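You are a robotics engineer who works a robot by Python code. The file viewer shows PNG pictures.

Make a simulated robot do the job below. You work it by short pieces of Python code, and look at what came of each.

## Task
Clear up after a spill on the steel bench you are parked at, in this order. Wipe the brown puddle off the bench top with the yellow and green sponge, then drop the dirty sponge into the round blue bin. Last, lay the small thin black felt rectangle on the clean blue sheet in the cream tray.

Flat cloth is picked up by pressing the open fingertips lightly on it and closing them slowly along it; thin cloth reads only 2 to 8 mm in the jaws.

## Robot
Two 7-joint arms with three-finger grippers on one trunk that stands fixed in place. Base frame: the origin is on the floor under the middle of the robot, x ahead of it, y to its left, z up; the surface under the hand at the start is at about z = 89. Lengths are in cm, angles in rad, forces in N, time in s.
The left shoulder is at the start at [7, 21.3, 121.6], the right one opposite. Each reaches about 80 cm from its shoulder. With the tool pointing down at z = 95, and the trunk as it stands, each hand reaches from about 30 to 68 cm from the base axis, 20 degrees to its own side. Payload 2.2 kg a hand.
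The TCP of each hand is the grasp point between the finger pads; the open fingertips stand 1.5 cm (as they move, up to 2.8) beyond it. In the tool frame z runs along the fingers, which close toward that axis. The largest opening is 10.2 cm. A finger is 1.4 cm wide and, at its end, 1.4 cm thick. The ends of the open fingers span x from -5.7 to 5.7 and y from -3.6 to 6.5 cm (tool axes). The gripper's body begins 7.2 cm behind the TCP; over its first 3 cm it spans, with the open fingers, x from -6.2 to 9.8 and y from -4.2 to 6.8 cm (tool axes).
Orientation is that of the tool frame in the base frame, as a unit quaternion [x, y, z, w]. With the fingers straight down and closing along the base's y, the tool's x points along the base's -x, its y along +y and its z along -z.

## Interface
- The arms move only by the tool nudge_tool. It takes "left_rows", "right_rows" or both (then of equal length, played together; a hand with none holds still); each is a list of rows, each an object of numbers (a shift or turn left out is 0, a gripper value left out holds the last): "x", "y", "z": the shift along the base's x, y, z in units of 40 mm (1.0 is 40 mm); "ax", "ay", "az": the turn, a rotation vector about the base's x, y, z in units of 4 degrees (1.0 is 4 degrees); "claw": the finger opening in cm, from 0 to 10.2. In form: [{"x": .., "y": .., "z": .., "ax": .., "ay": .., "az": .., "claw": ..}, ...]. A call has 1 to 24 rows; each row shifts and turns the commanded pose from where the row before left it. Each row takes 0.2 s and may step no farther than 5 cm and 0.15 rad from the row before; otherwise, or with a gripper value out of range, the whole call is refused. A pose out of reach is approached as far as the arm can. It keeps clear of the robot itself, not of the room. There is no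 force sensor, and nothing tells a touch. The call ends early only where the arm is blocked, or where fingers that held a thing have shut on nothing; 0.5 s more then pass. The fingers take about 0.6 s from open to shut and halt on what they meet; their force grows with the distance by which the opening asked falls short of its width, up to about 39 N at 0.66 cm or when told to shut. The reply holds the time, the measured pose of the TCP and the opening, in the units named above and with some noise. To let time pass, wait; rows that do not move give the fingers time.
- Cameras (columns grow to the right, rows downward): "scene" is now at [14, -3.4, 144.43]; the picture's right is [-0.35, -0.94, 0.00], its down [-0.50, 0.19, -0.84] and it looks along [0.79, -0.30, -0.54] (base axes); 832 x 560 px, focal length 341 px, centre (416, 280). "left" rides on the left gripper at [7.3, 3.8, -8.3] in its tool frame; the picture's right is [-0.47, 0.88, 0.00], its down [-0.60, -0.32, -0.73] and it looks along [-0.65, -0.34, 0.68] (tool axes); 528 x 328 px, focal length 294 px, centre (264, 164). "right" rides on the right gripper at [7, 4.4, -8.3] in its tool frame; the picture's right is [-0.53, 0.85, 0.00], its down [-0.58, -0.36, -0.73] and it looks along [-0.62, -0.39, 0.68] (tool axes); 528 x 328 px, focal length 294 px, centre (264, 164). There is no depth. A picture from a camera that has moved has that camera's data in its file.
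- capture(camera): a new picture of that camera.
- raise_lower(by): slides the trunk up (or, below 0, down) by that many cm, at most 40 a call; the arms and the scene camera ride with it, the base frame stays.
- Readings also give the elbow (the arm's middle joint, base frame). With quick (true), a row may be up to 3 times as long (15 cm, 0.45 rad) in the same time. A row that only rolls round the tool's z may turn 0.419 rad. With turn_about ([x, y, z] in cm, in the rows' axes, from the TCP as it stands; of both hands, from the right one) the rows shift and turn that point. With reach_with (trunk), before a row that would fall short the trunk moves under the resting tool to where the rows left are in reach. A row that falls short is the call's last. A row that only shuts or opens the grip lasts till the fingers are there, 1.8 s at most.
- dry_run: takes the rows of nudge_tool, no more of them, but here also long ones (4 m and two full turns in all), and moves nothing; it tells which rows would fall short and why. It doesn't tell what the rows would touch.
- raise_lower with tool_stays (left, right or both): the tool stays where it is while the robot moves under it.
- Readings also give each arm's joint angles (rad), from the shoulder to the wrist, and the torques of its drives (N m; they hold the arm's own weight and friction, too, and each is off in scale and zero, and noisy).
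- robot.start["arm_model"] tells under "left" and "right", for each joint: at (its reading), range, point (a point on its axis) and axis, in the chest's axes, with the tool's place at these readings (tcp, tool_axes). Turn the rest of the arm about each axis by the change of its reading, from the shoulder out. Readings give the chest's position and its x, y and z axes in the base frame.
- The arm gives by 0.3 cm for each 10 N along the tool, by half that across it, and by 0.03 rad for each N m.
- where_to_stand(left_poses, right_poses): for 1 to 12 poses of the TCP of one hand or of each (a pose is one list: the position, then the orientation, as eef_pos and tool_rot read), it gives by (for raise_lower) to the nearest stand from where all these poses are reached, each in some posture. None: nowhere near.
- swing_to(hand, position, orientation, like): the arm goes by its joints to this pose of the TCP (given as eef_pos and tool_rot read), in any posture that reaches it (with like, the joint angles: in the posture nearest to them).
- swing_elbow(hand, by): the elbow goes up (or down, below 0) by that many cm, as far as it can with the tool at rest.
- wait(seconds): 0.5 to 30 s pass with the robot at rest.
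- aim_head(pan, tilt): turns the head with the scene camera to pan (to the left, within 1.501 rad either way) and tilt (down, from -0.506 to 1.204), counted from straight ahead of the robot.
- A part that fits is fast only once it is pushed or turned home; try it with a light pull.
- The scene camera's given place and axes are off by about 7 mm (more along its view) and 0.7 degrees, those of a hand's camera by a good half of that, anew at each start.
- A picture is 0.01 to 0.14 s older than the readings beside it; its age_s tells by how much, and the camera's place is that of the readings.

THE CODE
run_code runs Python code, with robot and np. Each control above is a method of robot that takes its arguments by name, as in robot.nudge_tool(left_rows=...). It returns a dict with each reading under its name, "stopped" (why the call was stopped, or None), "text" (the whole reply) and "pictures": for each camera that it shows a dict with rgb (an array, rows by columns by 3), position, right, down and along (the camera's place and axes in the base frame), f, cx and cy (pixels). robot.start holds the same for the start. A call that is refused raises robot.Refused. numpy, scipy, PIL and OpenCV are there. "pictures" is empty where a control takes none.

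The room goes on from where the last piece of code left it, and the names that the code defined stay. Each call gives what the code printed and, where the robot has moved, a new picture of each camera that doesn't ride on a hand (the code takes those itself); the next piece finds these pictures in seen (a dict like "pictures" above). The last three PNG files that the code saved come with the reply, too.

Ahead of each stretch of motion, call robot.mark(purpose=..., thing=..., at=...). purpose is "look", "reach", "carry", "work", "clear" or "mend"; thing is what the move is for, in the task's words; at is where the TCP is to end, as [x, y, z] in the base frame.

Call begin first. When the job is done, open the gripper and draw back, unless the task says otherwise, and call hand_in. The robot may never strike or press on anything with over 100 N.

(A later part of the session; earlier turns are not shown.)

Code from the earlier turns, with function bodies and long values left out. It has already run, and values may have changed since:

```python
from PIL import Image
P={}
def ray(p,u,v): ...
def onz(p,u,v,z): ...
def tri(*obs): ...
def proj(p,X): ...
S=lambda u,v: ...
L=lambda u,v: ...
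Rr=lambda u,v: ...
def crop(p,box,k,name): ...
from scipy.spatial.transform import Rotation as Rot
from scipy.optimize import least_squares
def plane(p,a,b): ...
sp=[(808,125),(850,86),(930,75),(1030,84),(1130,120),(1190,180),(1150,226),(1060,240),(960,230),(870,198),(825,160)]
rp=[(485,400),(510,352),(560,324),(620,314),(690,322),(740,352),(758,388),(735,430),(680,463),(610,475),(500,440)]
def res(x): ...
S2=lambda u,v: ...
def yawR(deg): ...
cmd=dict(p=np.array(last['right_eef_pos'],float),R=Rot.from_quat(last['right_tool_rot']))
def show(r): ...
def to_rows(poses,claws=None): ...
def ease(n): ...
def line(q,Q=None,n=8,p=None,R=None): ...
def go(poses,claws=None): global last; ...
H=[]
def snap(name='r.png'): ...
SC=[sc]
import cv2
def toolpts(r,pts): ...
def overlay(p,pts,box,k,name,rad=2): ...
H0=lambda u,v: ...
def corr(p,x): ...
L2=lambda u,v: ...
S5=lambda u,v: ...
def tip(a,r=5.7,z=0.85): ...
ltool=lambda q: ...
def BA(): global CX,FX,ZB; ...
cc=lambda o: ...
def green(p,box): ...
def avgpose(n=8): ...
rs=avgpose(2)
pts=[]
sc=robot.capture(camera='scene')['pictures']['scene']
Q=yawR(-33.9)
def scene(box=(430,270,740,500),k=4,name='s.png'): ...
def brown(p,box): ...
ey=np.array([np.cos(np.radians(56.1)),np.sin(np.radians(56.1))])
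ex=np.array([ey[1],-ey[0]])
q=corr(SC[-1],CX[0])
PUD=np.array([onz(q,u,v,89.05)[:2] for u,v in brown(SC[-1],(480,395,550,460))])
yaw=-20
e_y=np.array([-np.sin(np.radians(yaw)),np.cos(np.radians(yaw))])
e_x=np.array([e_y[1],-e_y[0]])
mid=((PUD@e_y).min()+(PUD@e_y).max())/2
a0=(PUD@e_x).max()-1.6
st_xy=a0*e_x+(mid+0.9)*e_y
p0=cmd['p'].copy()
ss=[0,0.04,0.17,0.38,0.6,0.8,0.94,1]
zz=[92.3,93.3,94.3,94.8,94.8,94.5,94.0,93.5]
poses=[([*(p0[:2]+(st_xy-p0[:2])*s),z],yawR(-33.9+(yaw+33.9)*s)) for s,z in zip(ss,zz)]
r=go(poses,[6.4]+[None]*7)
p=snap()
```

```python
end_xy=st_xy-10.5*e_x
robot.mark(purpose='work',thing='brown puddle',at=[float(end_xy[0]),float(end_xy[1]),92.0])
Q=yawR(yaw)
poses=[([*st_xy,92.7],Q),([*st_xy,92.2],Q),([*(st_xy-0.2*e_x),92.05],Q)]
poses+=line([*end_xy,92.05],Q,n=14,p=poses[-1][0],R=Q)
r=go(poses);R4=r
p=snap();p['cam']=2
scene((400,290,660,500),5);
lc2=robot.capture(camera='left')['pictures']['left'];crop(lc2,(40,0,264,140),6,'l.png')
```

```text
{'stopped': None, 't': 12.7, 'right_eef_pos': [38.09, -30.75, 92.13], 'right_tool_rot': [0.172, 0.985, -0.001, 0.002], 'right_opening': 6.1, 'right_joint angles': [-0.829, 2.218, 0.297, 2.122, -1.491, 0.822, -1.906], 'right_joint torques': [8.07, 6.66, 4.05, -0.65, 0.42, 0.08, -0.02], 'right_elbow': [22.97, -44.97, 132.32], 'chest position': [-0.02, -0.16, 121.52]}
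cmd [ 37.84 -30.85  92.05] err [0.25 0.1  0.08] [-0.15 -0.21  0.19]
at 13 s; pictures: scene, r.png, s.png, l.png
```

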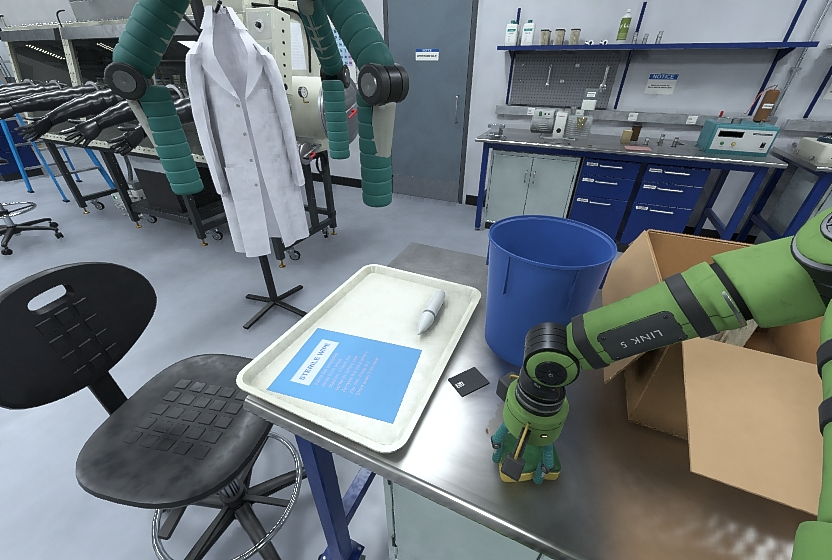

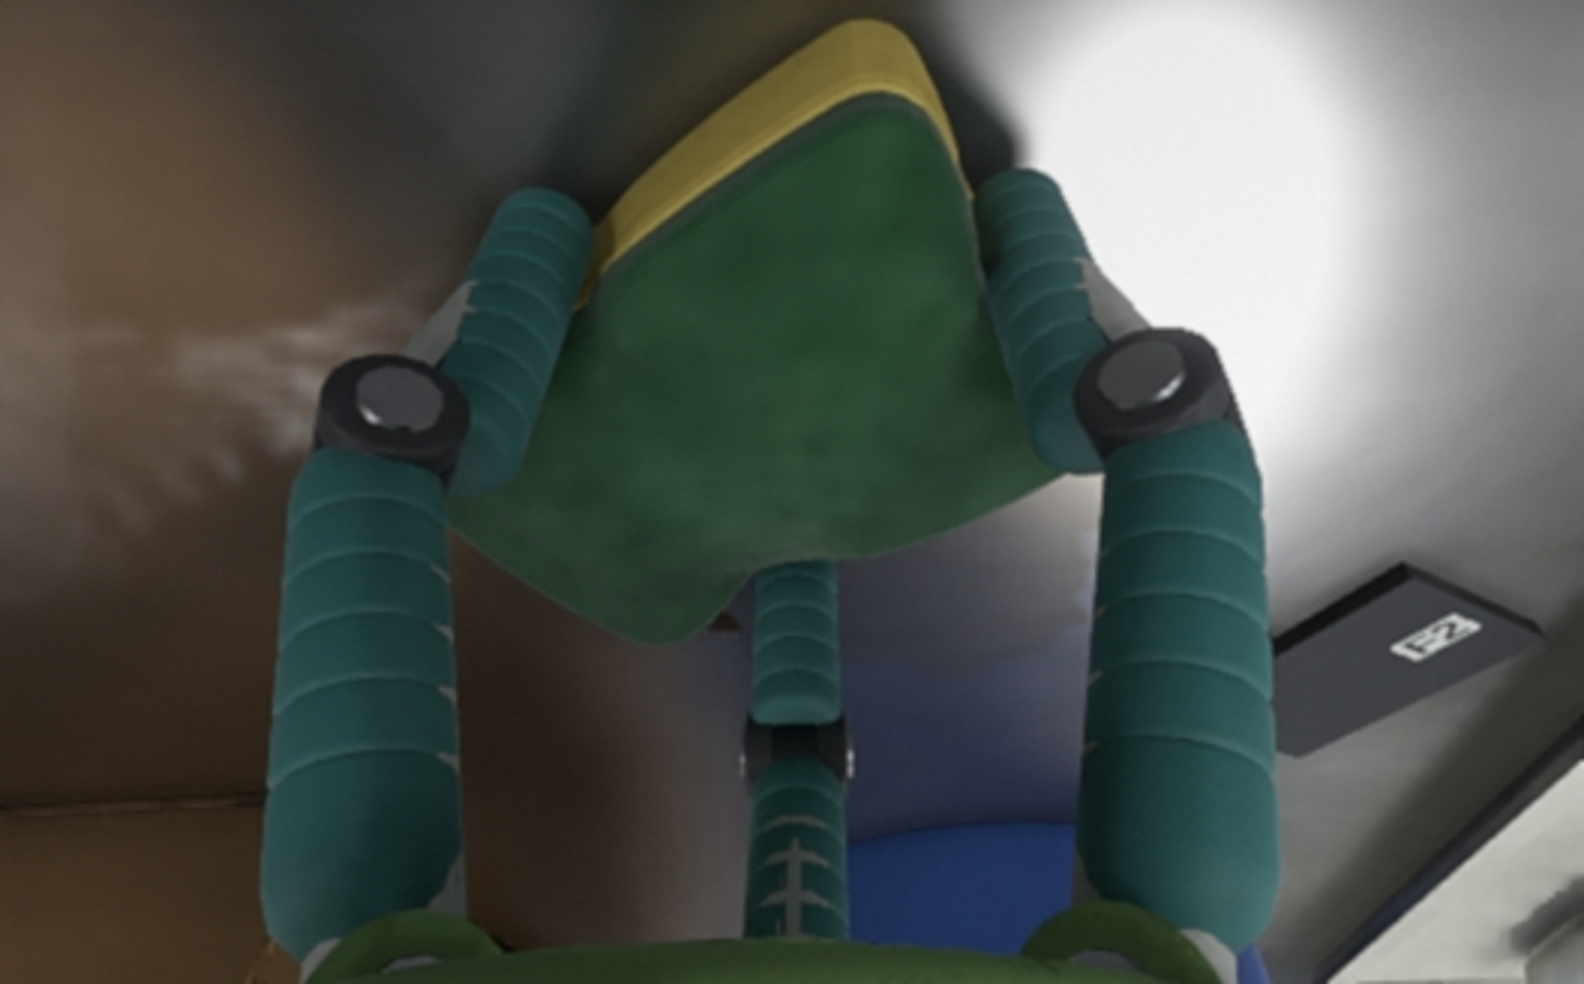

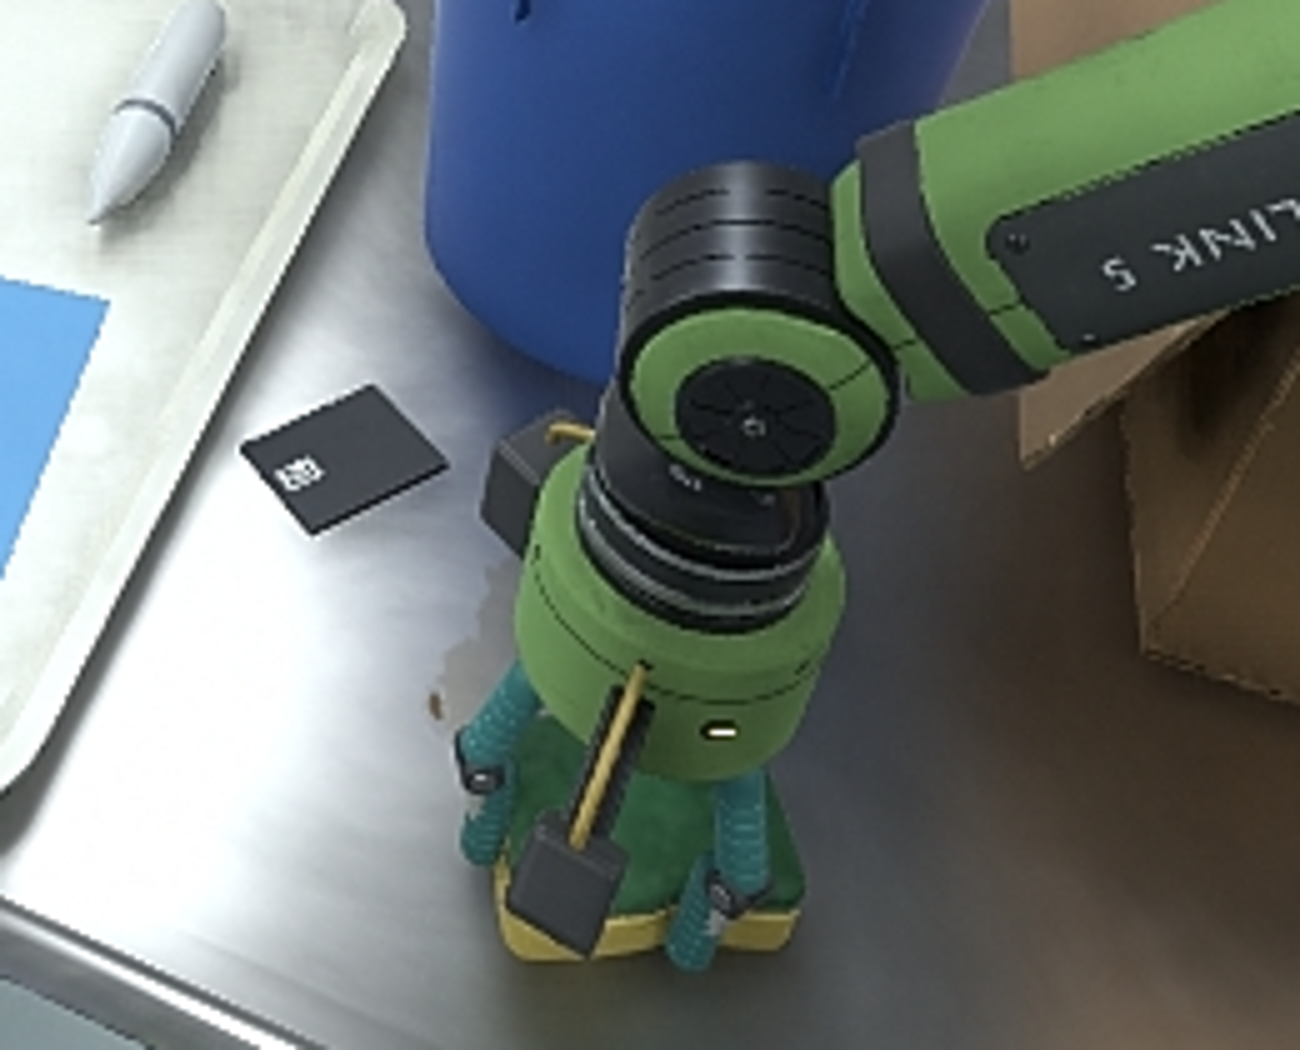

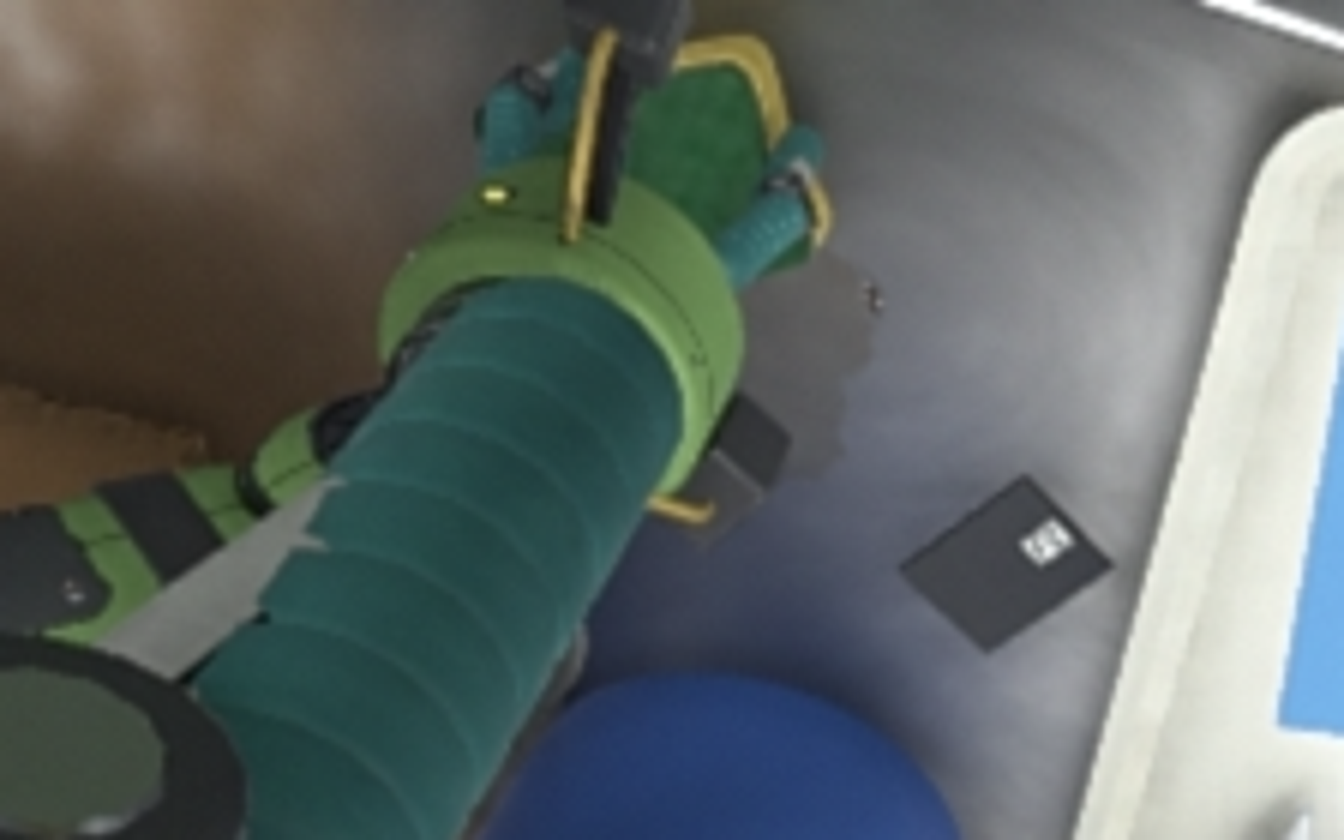

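```python
d1=onz(corr(SC[-1],CX[0]),400+436/5,290+705/5,89)[:2];d2=onz(corr(H[-1],CX[2]),722/3,622/3,89)[:2]
print([(d@e_x,d@e_y-mid) for d in (d1,d2)],a0)
from scipy.interpolate import CubicSpline
def spline(pts,n):
    pts=np.array(pts,float);t=np.r_[0,np.cumsum(np.linalg.norm(np.diff(pts[:,:3],axis=0),axis=1))]
    cs=CubicSpline(t,pts,bc_type='natural');return cs(ease(n)*t[-1])
way=[(a0-10.5,0),(a0-8.3,1.7),(a0-5,2.2),(a0-2,1.8),(a0-0.1,-0.2),(a0-1.6,-2.1),(a0-5,-2.3),(a0-8,-1.9),(a0-11,-1.3)]
ab=spline(way,24)
poses=[([*(a*e_x+(mid+0.9+b)*e_y),92.0],Q) for a,b in ab]
print(ab.max(0),ab.min(0))
robot.mark(purpose='work',thing='brown puddle',at=[float(v) for v in poses[-1][0]])
r=go(poses);R5=r
p=snap();p['cam']=2
scene((400,290,660,500),5);
lc2=robot.capture(camera='left')['pictures']['left'];crop(lc2,(40,0,264,140),6,'l.png')
```

```text
[(np.float64(52.18900496459748), np.float64(5.250302204473035)), (np.float64(53.57733782709675), np.float64(-5.366255931996104))] 56.60450146368617
[56.50453019  2.20632646] [45.60450146 -2.46184388]
{'stopped': None, 't': 17.9, 'right_eef_pos': [37.09, -31.93, 92.1], 'right_tool_rot': [0.172, 0.985, -0.002, 0.002], 'right_opening': 6.1, 'right_joint angles': [-0.801, 2.143, 0.279, 2.145, -1.539, 0.866, -1.918], 'right_joint torques': [7.34, 8.51, 4.71, -0.38, 0.62, 0.03, -0.02], 'right_elbow': [21.15, -46.35, 131.41], 'chest position': [-0.02, -0.17, 121.56]}
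cmd [ 36.92 -31.9   92.  ] err [ 0.17 -0.03  0.1 ] [-0.27 -0.19  0.19]
at 18 s; pictures: scene, r.png, s.png, l.png
```

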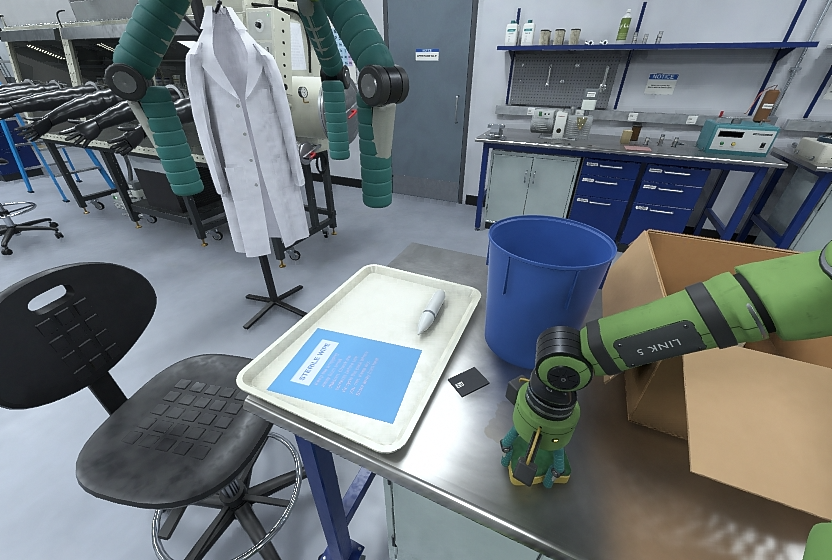

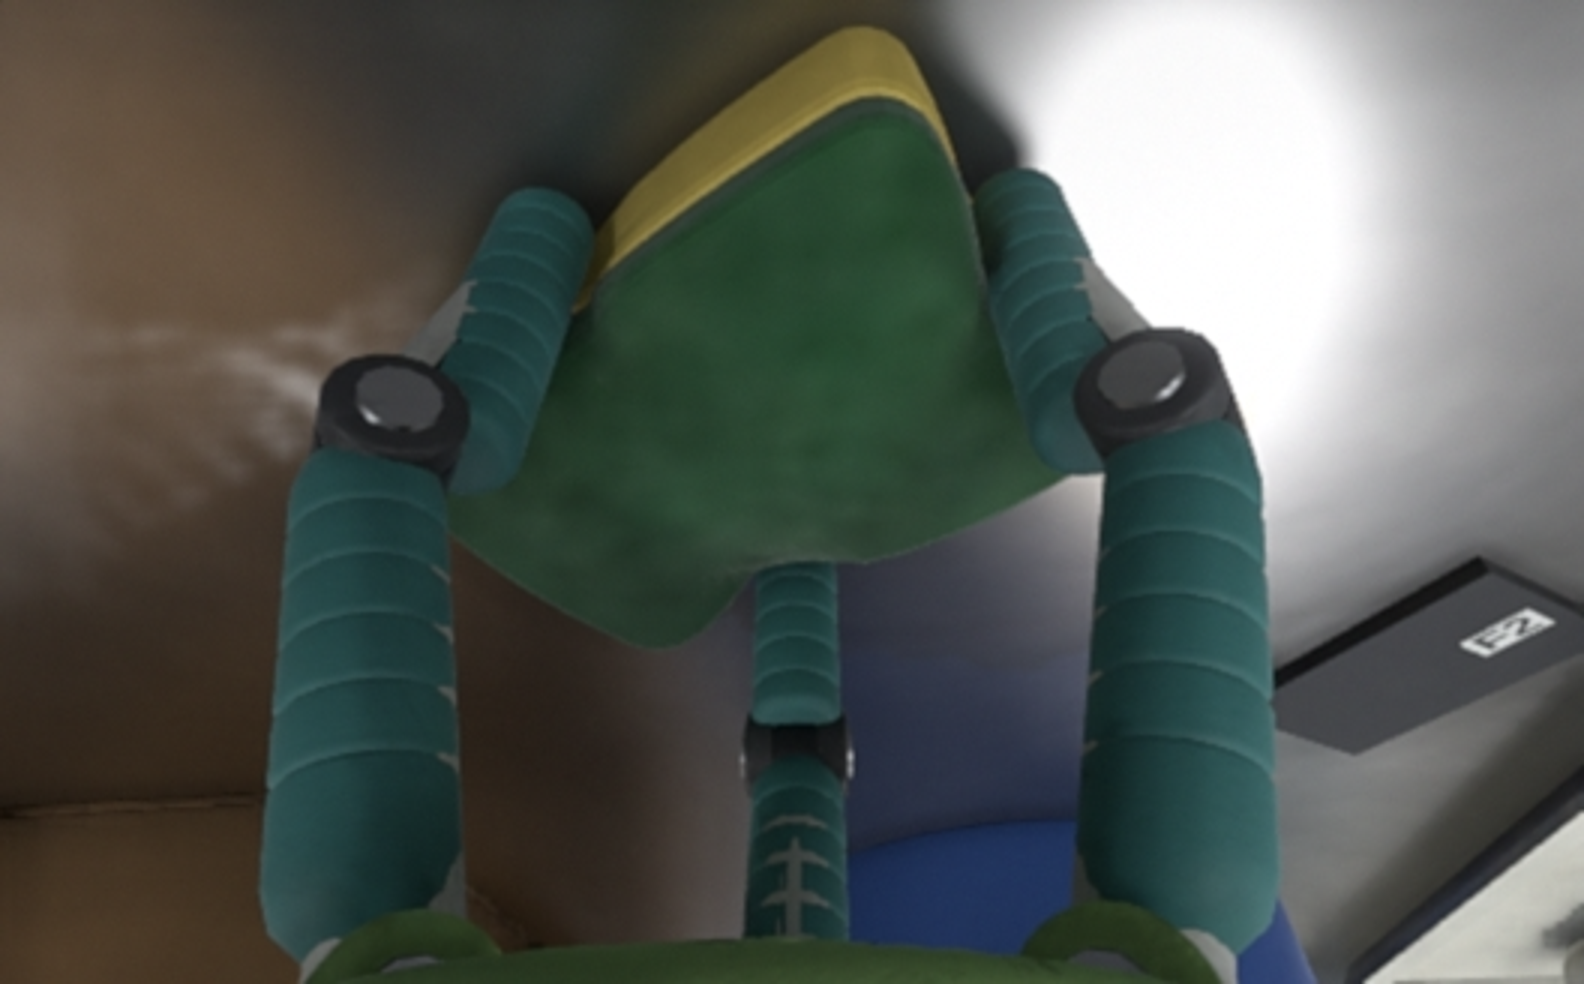

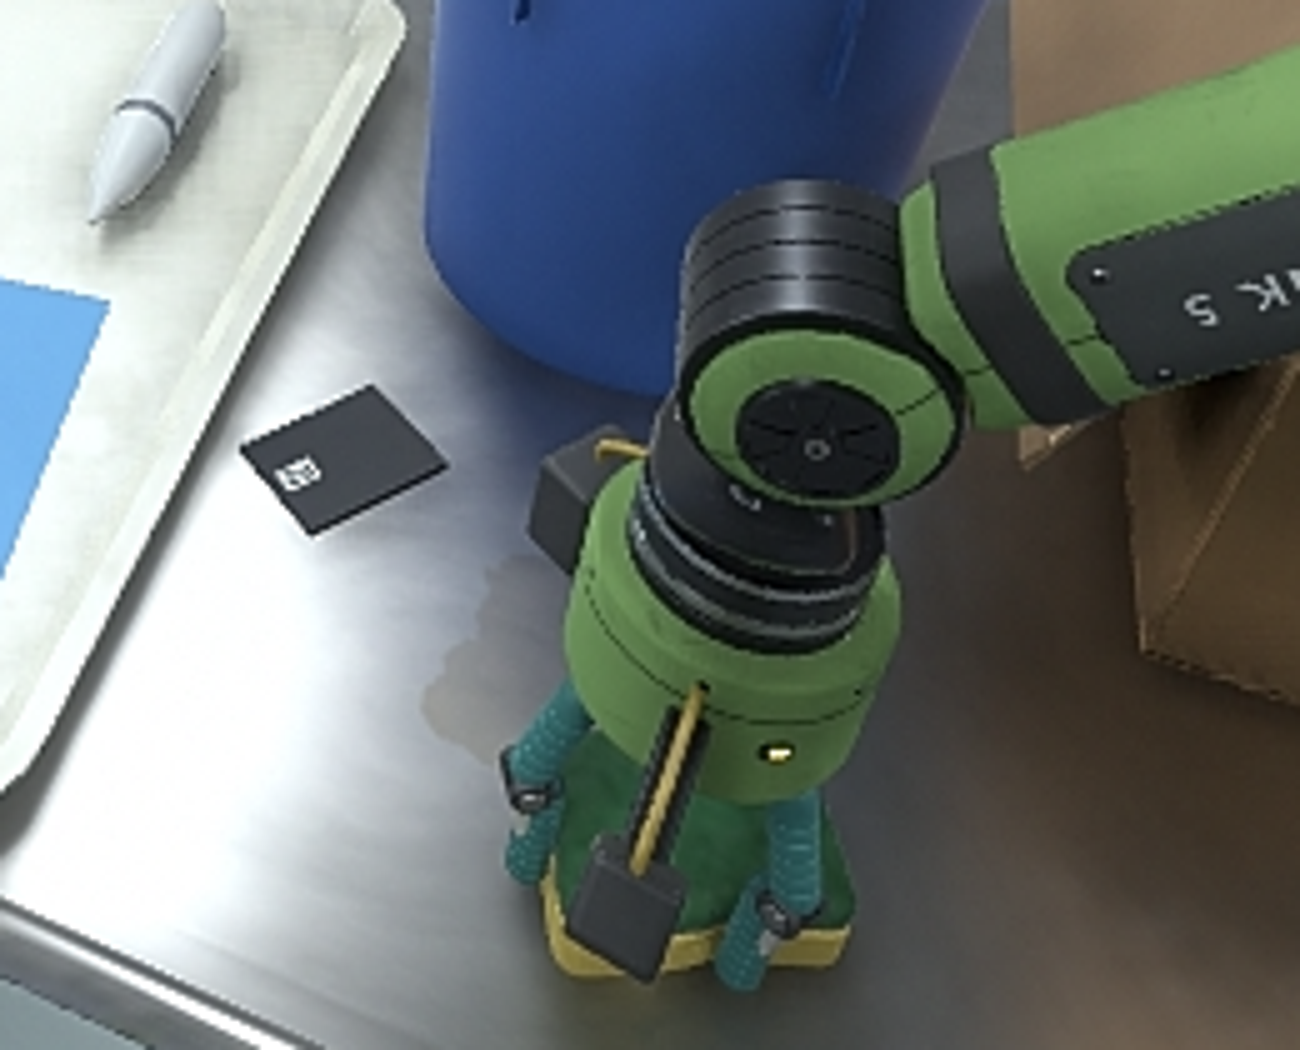

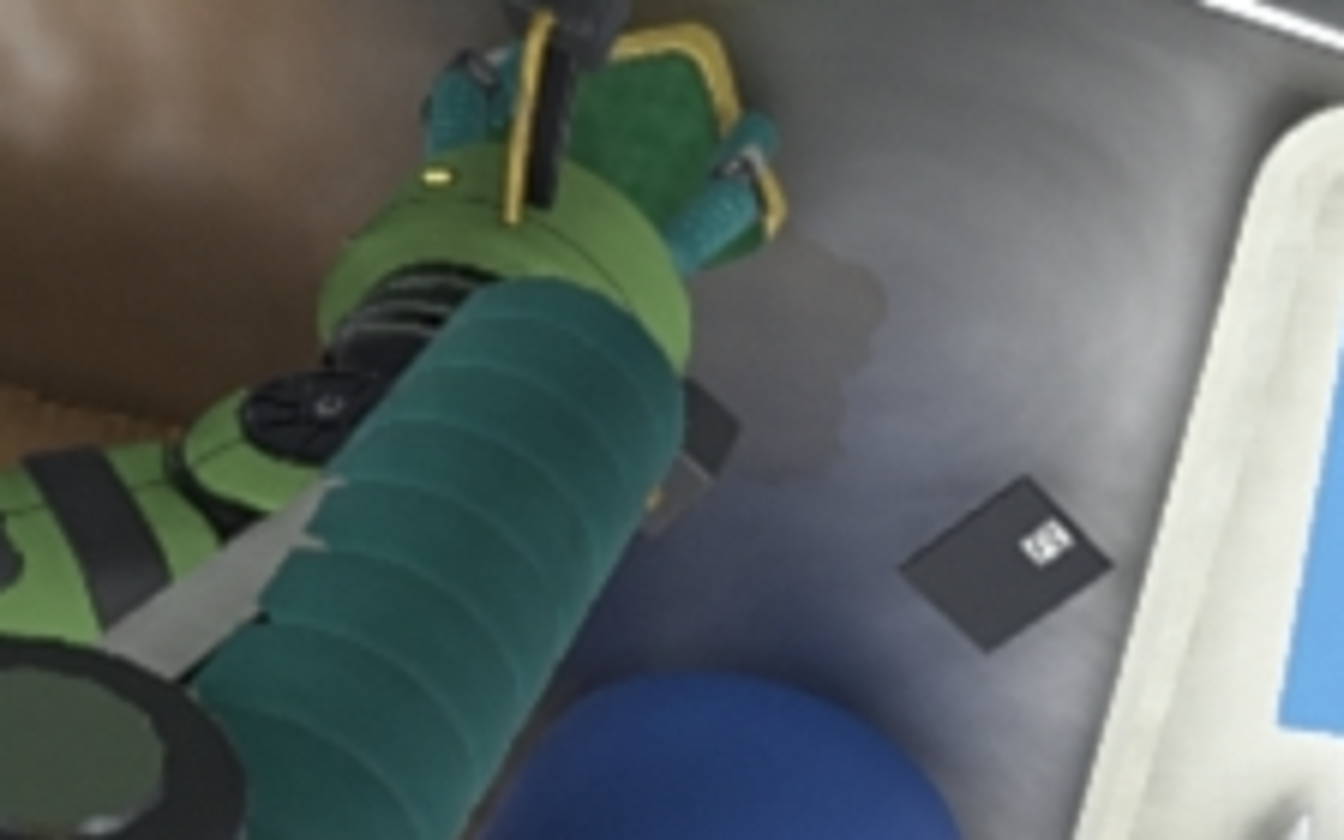

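```python
def stack(c,n=8):
    ps=[robot.capture(camera=c)['pictures'][c] for _ in range(n)]
    p=dict(ps[0]);p['rgb']=np.mean([q['rgb'].astype(float) for q in ps],0).round().astype(np.uint8)
    for k in ('position','right','down','along'): p[k]=np.mean([q[k] for q in ps],0)
    p['cam']={'scene':0,'left':1,'right':2}[c]
    return p
s2=stack('scene')
for nm,p in (('start',P['scene']),('pass1',SC[-2]),('pass2',SC[-1]),('stack',s2)):
    a=p['rgb'].astype(float)
    print(nm,a[420:426,491:496].mean((0,1)).round(1),a[406:414,498:502].mean((0,1)).round(1),'ref',a[410:416,486:491].mean((0,1)).round(1))
im=np.concatenate([p['rgb'][390:470,470:560] for p in (P['scene'],SC[-2],s2)],1)
Image.fromarray(im).resize((im.shape[1]*6,im.shape[0]*6),Image.BICUBIC).save('s.png')
```

```text
start [84.  62.9 39.8] [115.7 117.6 122.2] ref [157.  164.8 175.3]
pass1 [136.4 138.4 138.3] [117.4 120.6 123.6] ref [157.3 164.2 174.7]
pass2 [138.9 142.5 145.1] [119.4 123.3 130. ] ref [156.1 164.1 174.8]
stack [139.2 142.4 145.1] [119.2 123.4 129.8] ref [156.2 164.1 174.6]
at 18 s; pictures: s.png
```

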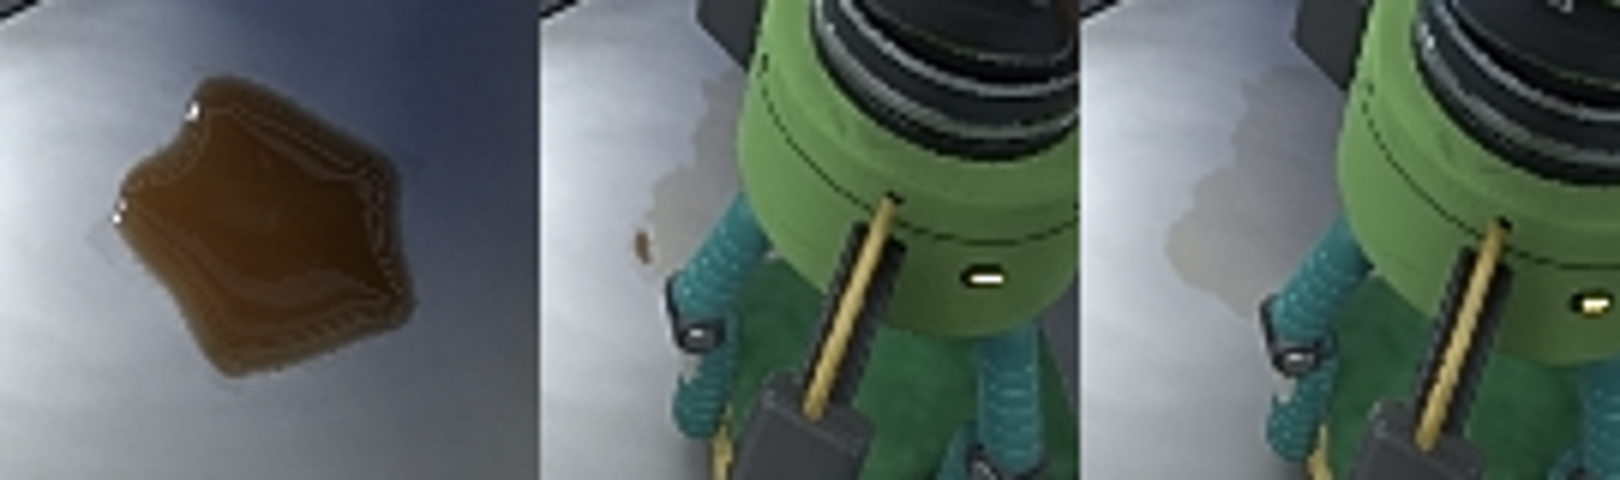

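```python
r=robot.wait(seconds=4);show(r)
s3=stack('scene')
for nm,p in (('before',s2),('after',s3)):
    a=p['rgb'].astype(float)
    print(nm,a[420:426,491:496].mean((0,1)).round(1),a[406:414,498:502].mean((0,1)).round(1),a[428:435,486:490].mean((0,1)).round(1),'ref',a[410:416,486:491].mean((0,1)).round(1))
im=np.concatenate([p['rgb'][390:470,470:560] for p in (s2,s3)],1)
Image.fromarray(im).resize((im.shape[1]*6,im.shape[0]*6),Image.BICUBIC).save('s.png')
def res(x):
    r=[]
    for u in sp: r.append(np.linalg.norm(onz(*cc(S(*u)),x[2])[:2]-x[:2])-x[3])
    for u in rp: r.append(np.linalg.norm(onz(*cc(Rr(*u)),x[2])[:2]-x[:2])-x[3])
    return r
s=least_squares(res,[60,-48,112,10]);print('bin',s.x.round(1),np.round(s.fun,1));BIN=s.x
```

```text
{'stopped': None, 't': 21.9, 'right_eef_pos': [36.97, -31.84, 92.14], 'right_tool_rot': [0.172, 0.985, -0.001, 0.002], 'right_opening': 6.1, 'right_joint angles': [-0.801, 2.145, 0.281, 2.147, -1.538, 0.866, -1.918], 'right_joint torques': [6.86, 7.84, 4.63, -0.69, 0.48, -0.09, -0.07], 'right_elbow': [21.27, -46.28, 131.42], 'chest position': [-0.02, -0.17, 121.56]}
before [139.2 142.4 145.1] [119.2 123.4 129.8] [152.4 154.1 152.3] ref [156.2 164.1 174.6]
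after [141.  145.3 149.9] [120.6 126.2 134.6] [154.7 157.4 157.6] ref [156.3 163.9 174.7]
bin [ 63.5 -50.6 115.6  12.2] [-0.2  0.3  0.4  0.6 -0.1 -0.1  0.2  0.5  0.6  0.3 -0.4 -0.4 -0.1  0.
 -0.1 -0.2 -0.3 -0.  -0.2 -0.1 -0.2 -0.3]
at 22 s; pictures: scene, s.png
```

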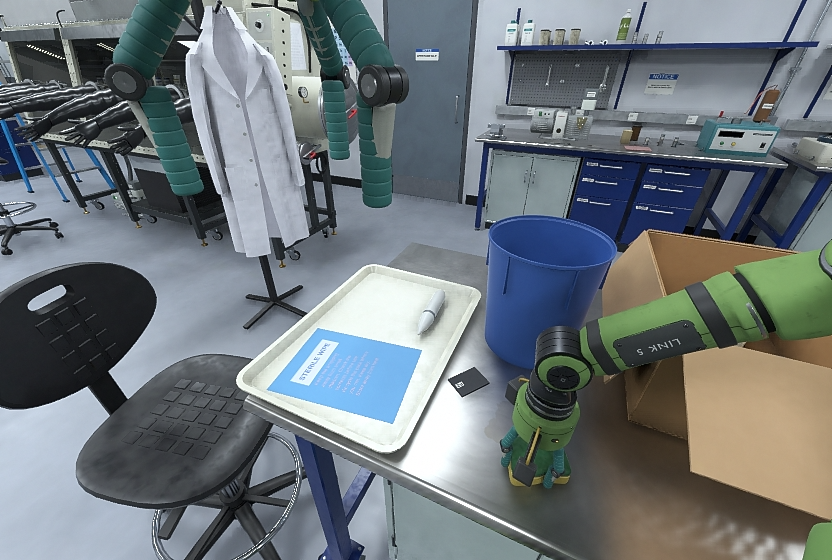

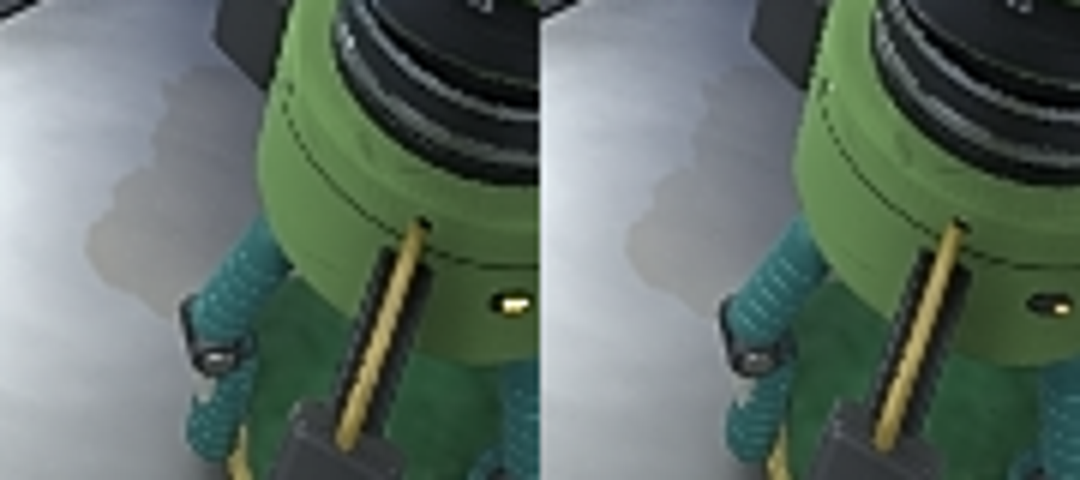

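```python
dirb=np.array([56.5,-29.3,0]);dirb/=np.linalg.norm(dirb)
def tiltR(d,deg,yw):
    ax=np.cross([0,0,-1],d);return Rot.from_rotvec(ax/np.linalg.norm(ax)*np.radians(deg))*yawR(yw)
way=[[*cmd['p'],0],[37.6,-32.4,99,1],[41,-35.3,113,11],[47.5,-40.5,123,23],[55.5,-45.7,123.8,30],[62.6,-49.4,119,32]]
pts=spline(way,16)
poses=[(w[:3],tiltR(dirb,max(w[3],0),-20)) for w in pts]
d=robot.dry_run(right_rows=to_rows(poses));print(d['text'])
if 'every row is in reach' in d['text']:
    robot.mark(purpose='carry',thing='dirty sponge to the round blue bin',at=[62.6,-49.4,119])
    r=go(poses);R6=r
    p=snap();p['cam']=2
    scene((400,290,660,520),5);
    lc2=robot.capture(camera='left')['pictures']['left'];crop(lc2,(0,0,264,328),3,'l.png')
```

```text
every row is in reach
{'stopped': None, 't': 25.6, 'right_eef_pos': [62.75, -49.13, 119.14], 'right_tool_rot': [0.167, 0.947, -0.083, 0.263], 'right_opening': 6.09, 'right_joint angles': [-0.778, 2.382, 0.557, 1.031, -1.178, 1.051, -2.742], 'right_joint torques': [12.65, 10.43, 5.37, -3.72, -0.22, -0.59, -0.03], 'right_elbow': [24.96, -40.88, 135.96], 'chest position': [-0.01, -0.19, 121.56]}
cmd [ 62.6 -49.4 119. ] err [0.15 0.27 0.14] [-0.05  0.02 -0.02]
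at 26 s; pictures: scene, r.png, s.png, l.png
```

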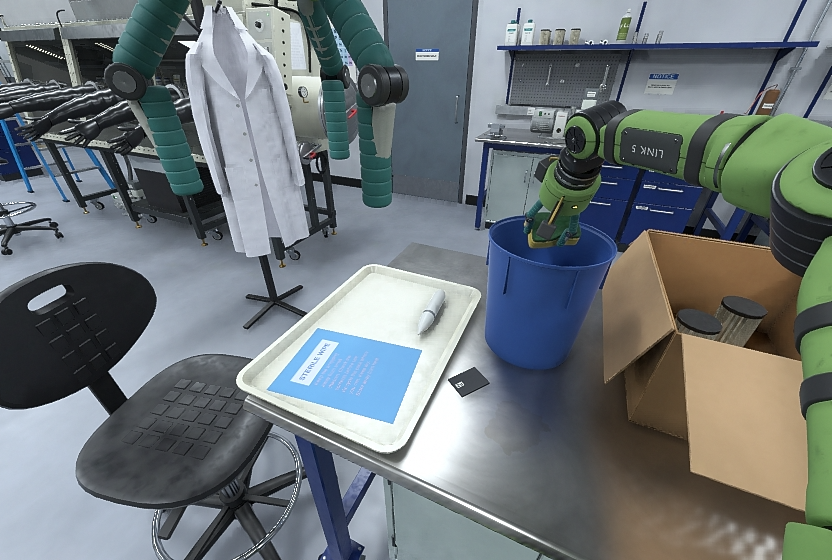

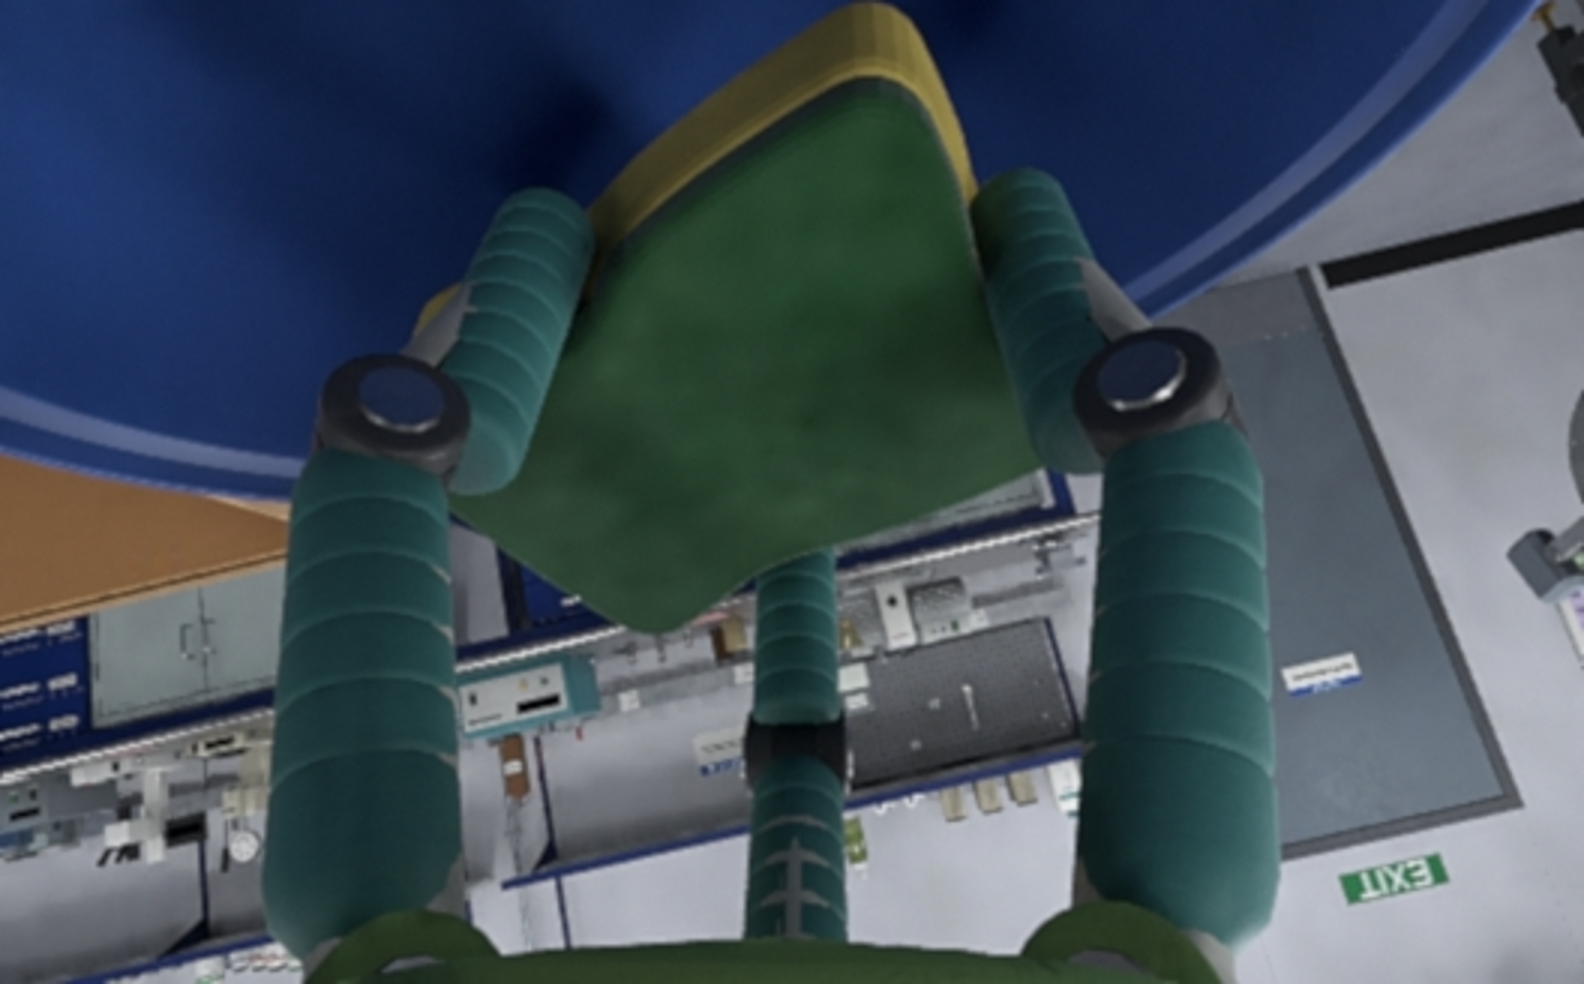

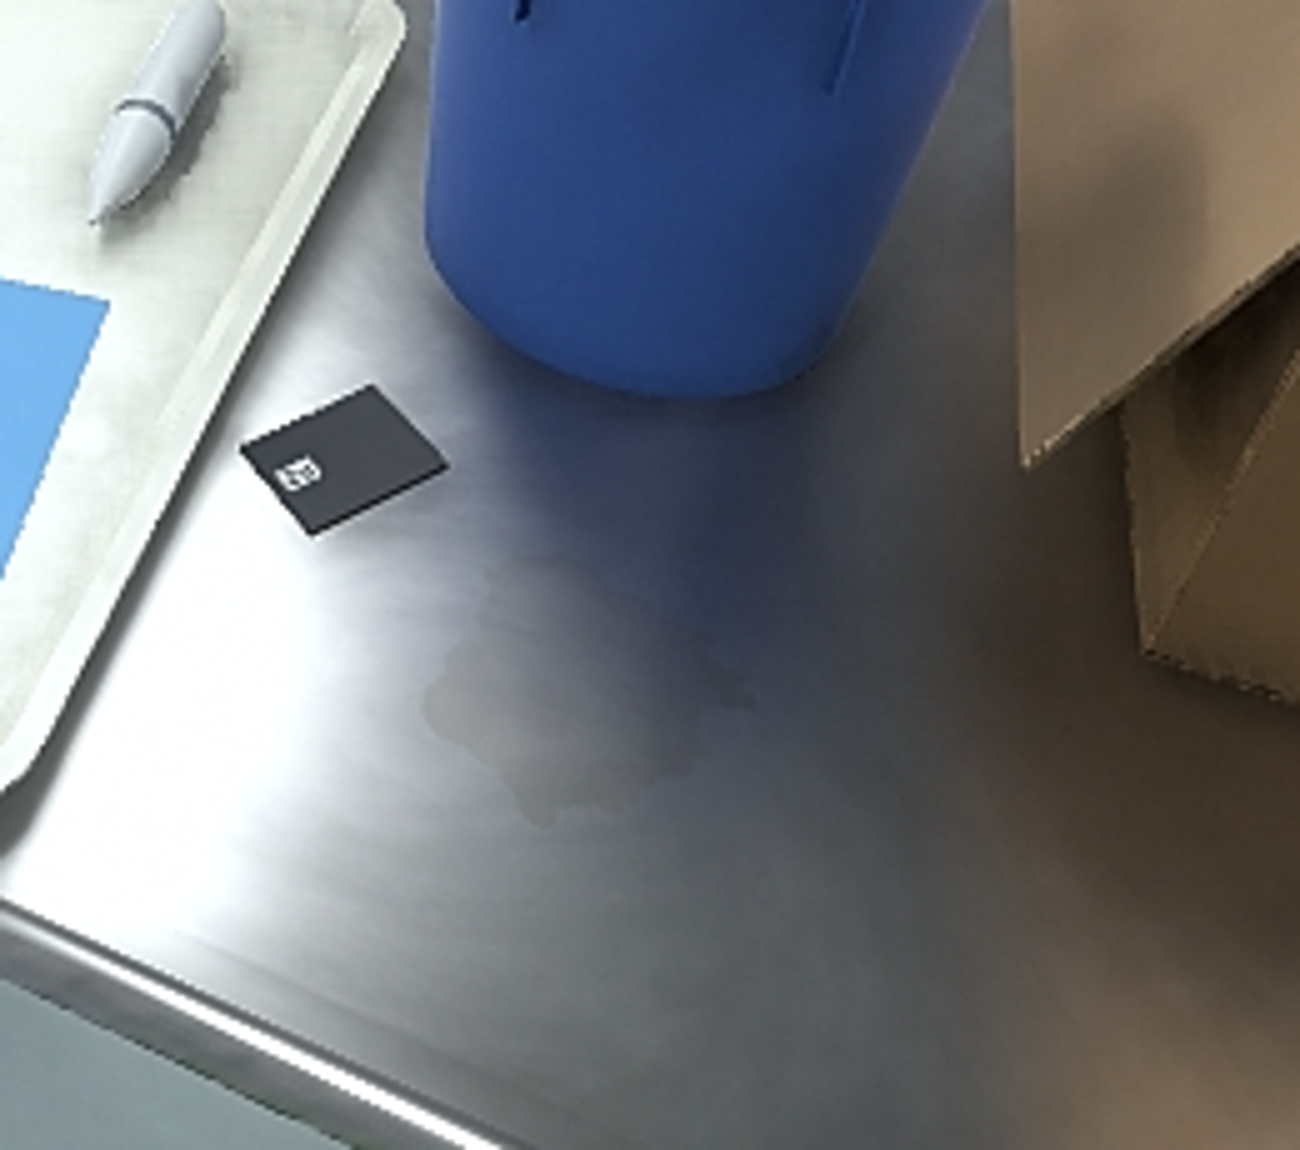

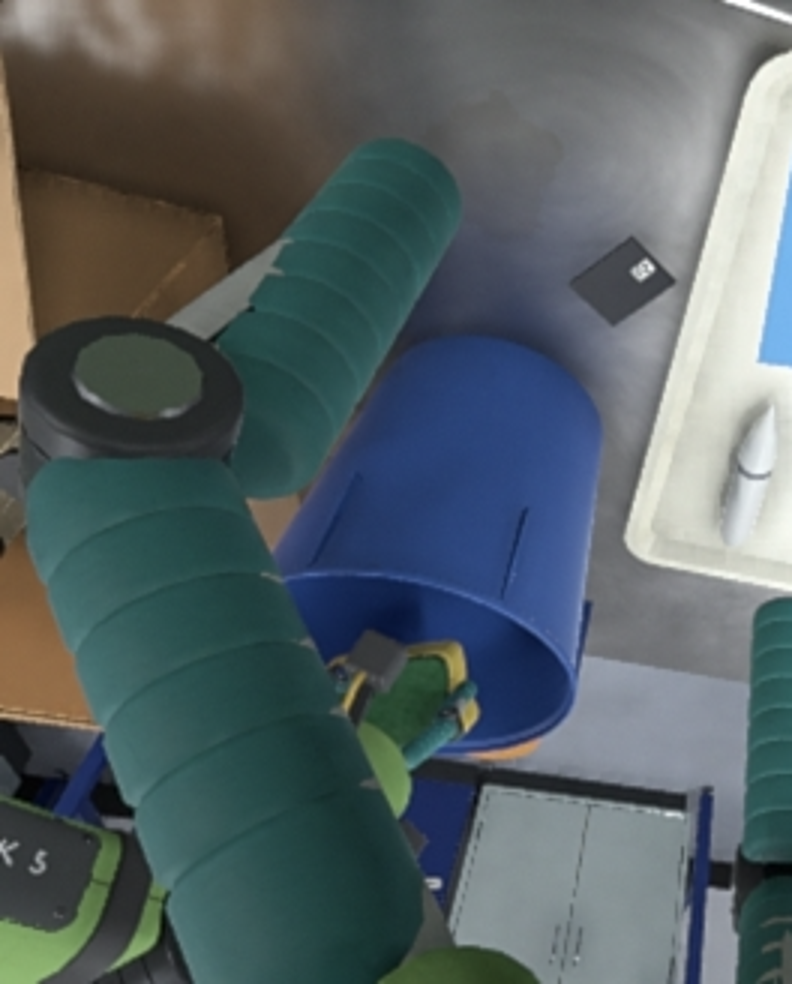

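```python
robot.mark(purpose='clear',thing='dirty sponge',at=[62.6,-49.4,119])
r=robot.nudge_tool(right_rows=[dict(claw=10.2)]);show(r);last=r;R7=r
p=snap();p['cam']=2
for i in (3,4,5): print(i,H[i]['position'])
crop(H[3],(370,30,528,180),7,'a.png');crop(H[4],(410,175,528,265),10,'b.png')
```

```text
{'stopped': None, 't': 26.4, 'right_eef_pos': [62.66, -49.2, 119.16], 'right_tool_rot': [0.167, 0.946, -0.083, 0.264], 'right_opening': 10.01, 'right_joint angles': [-0.778, 2.381, 0.555, 1.037, -1.18, 1.047, -2.738], 'right_joint torques': [12.67, 9.91, 5.56, -3.82, -0.08, -0.47, -0.03], 'right_elbow': [24.96, -40.88, 135.96], 'chest position': [-0.01, -0.18, 121.55]}
3 [ 42.69 -27.98 101.8 ]
4 [ 32.97 -24.15 100.54]
5 [ 32.04 -25.36 100.18]
at 26 s; pictures: scene, r.png, a.png, b.png
```

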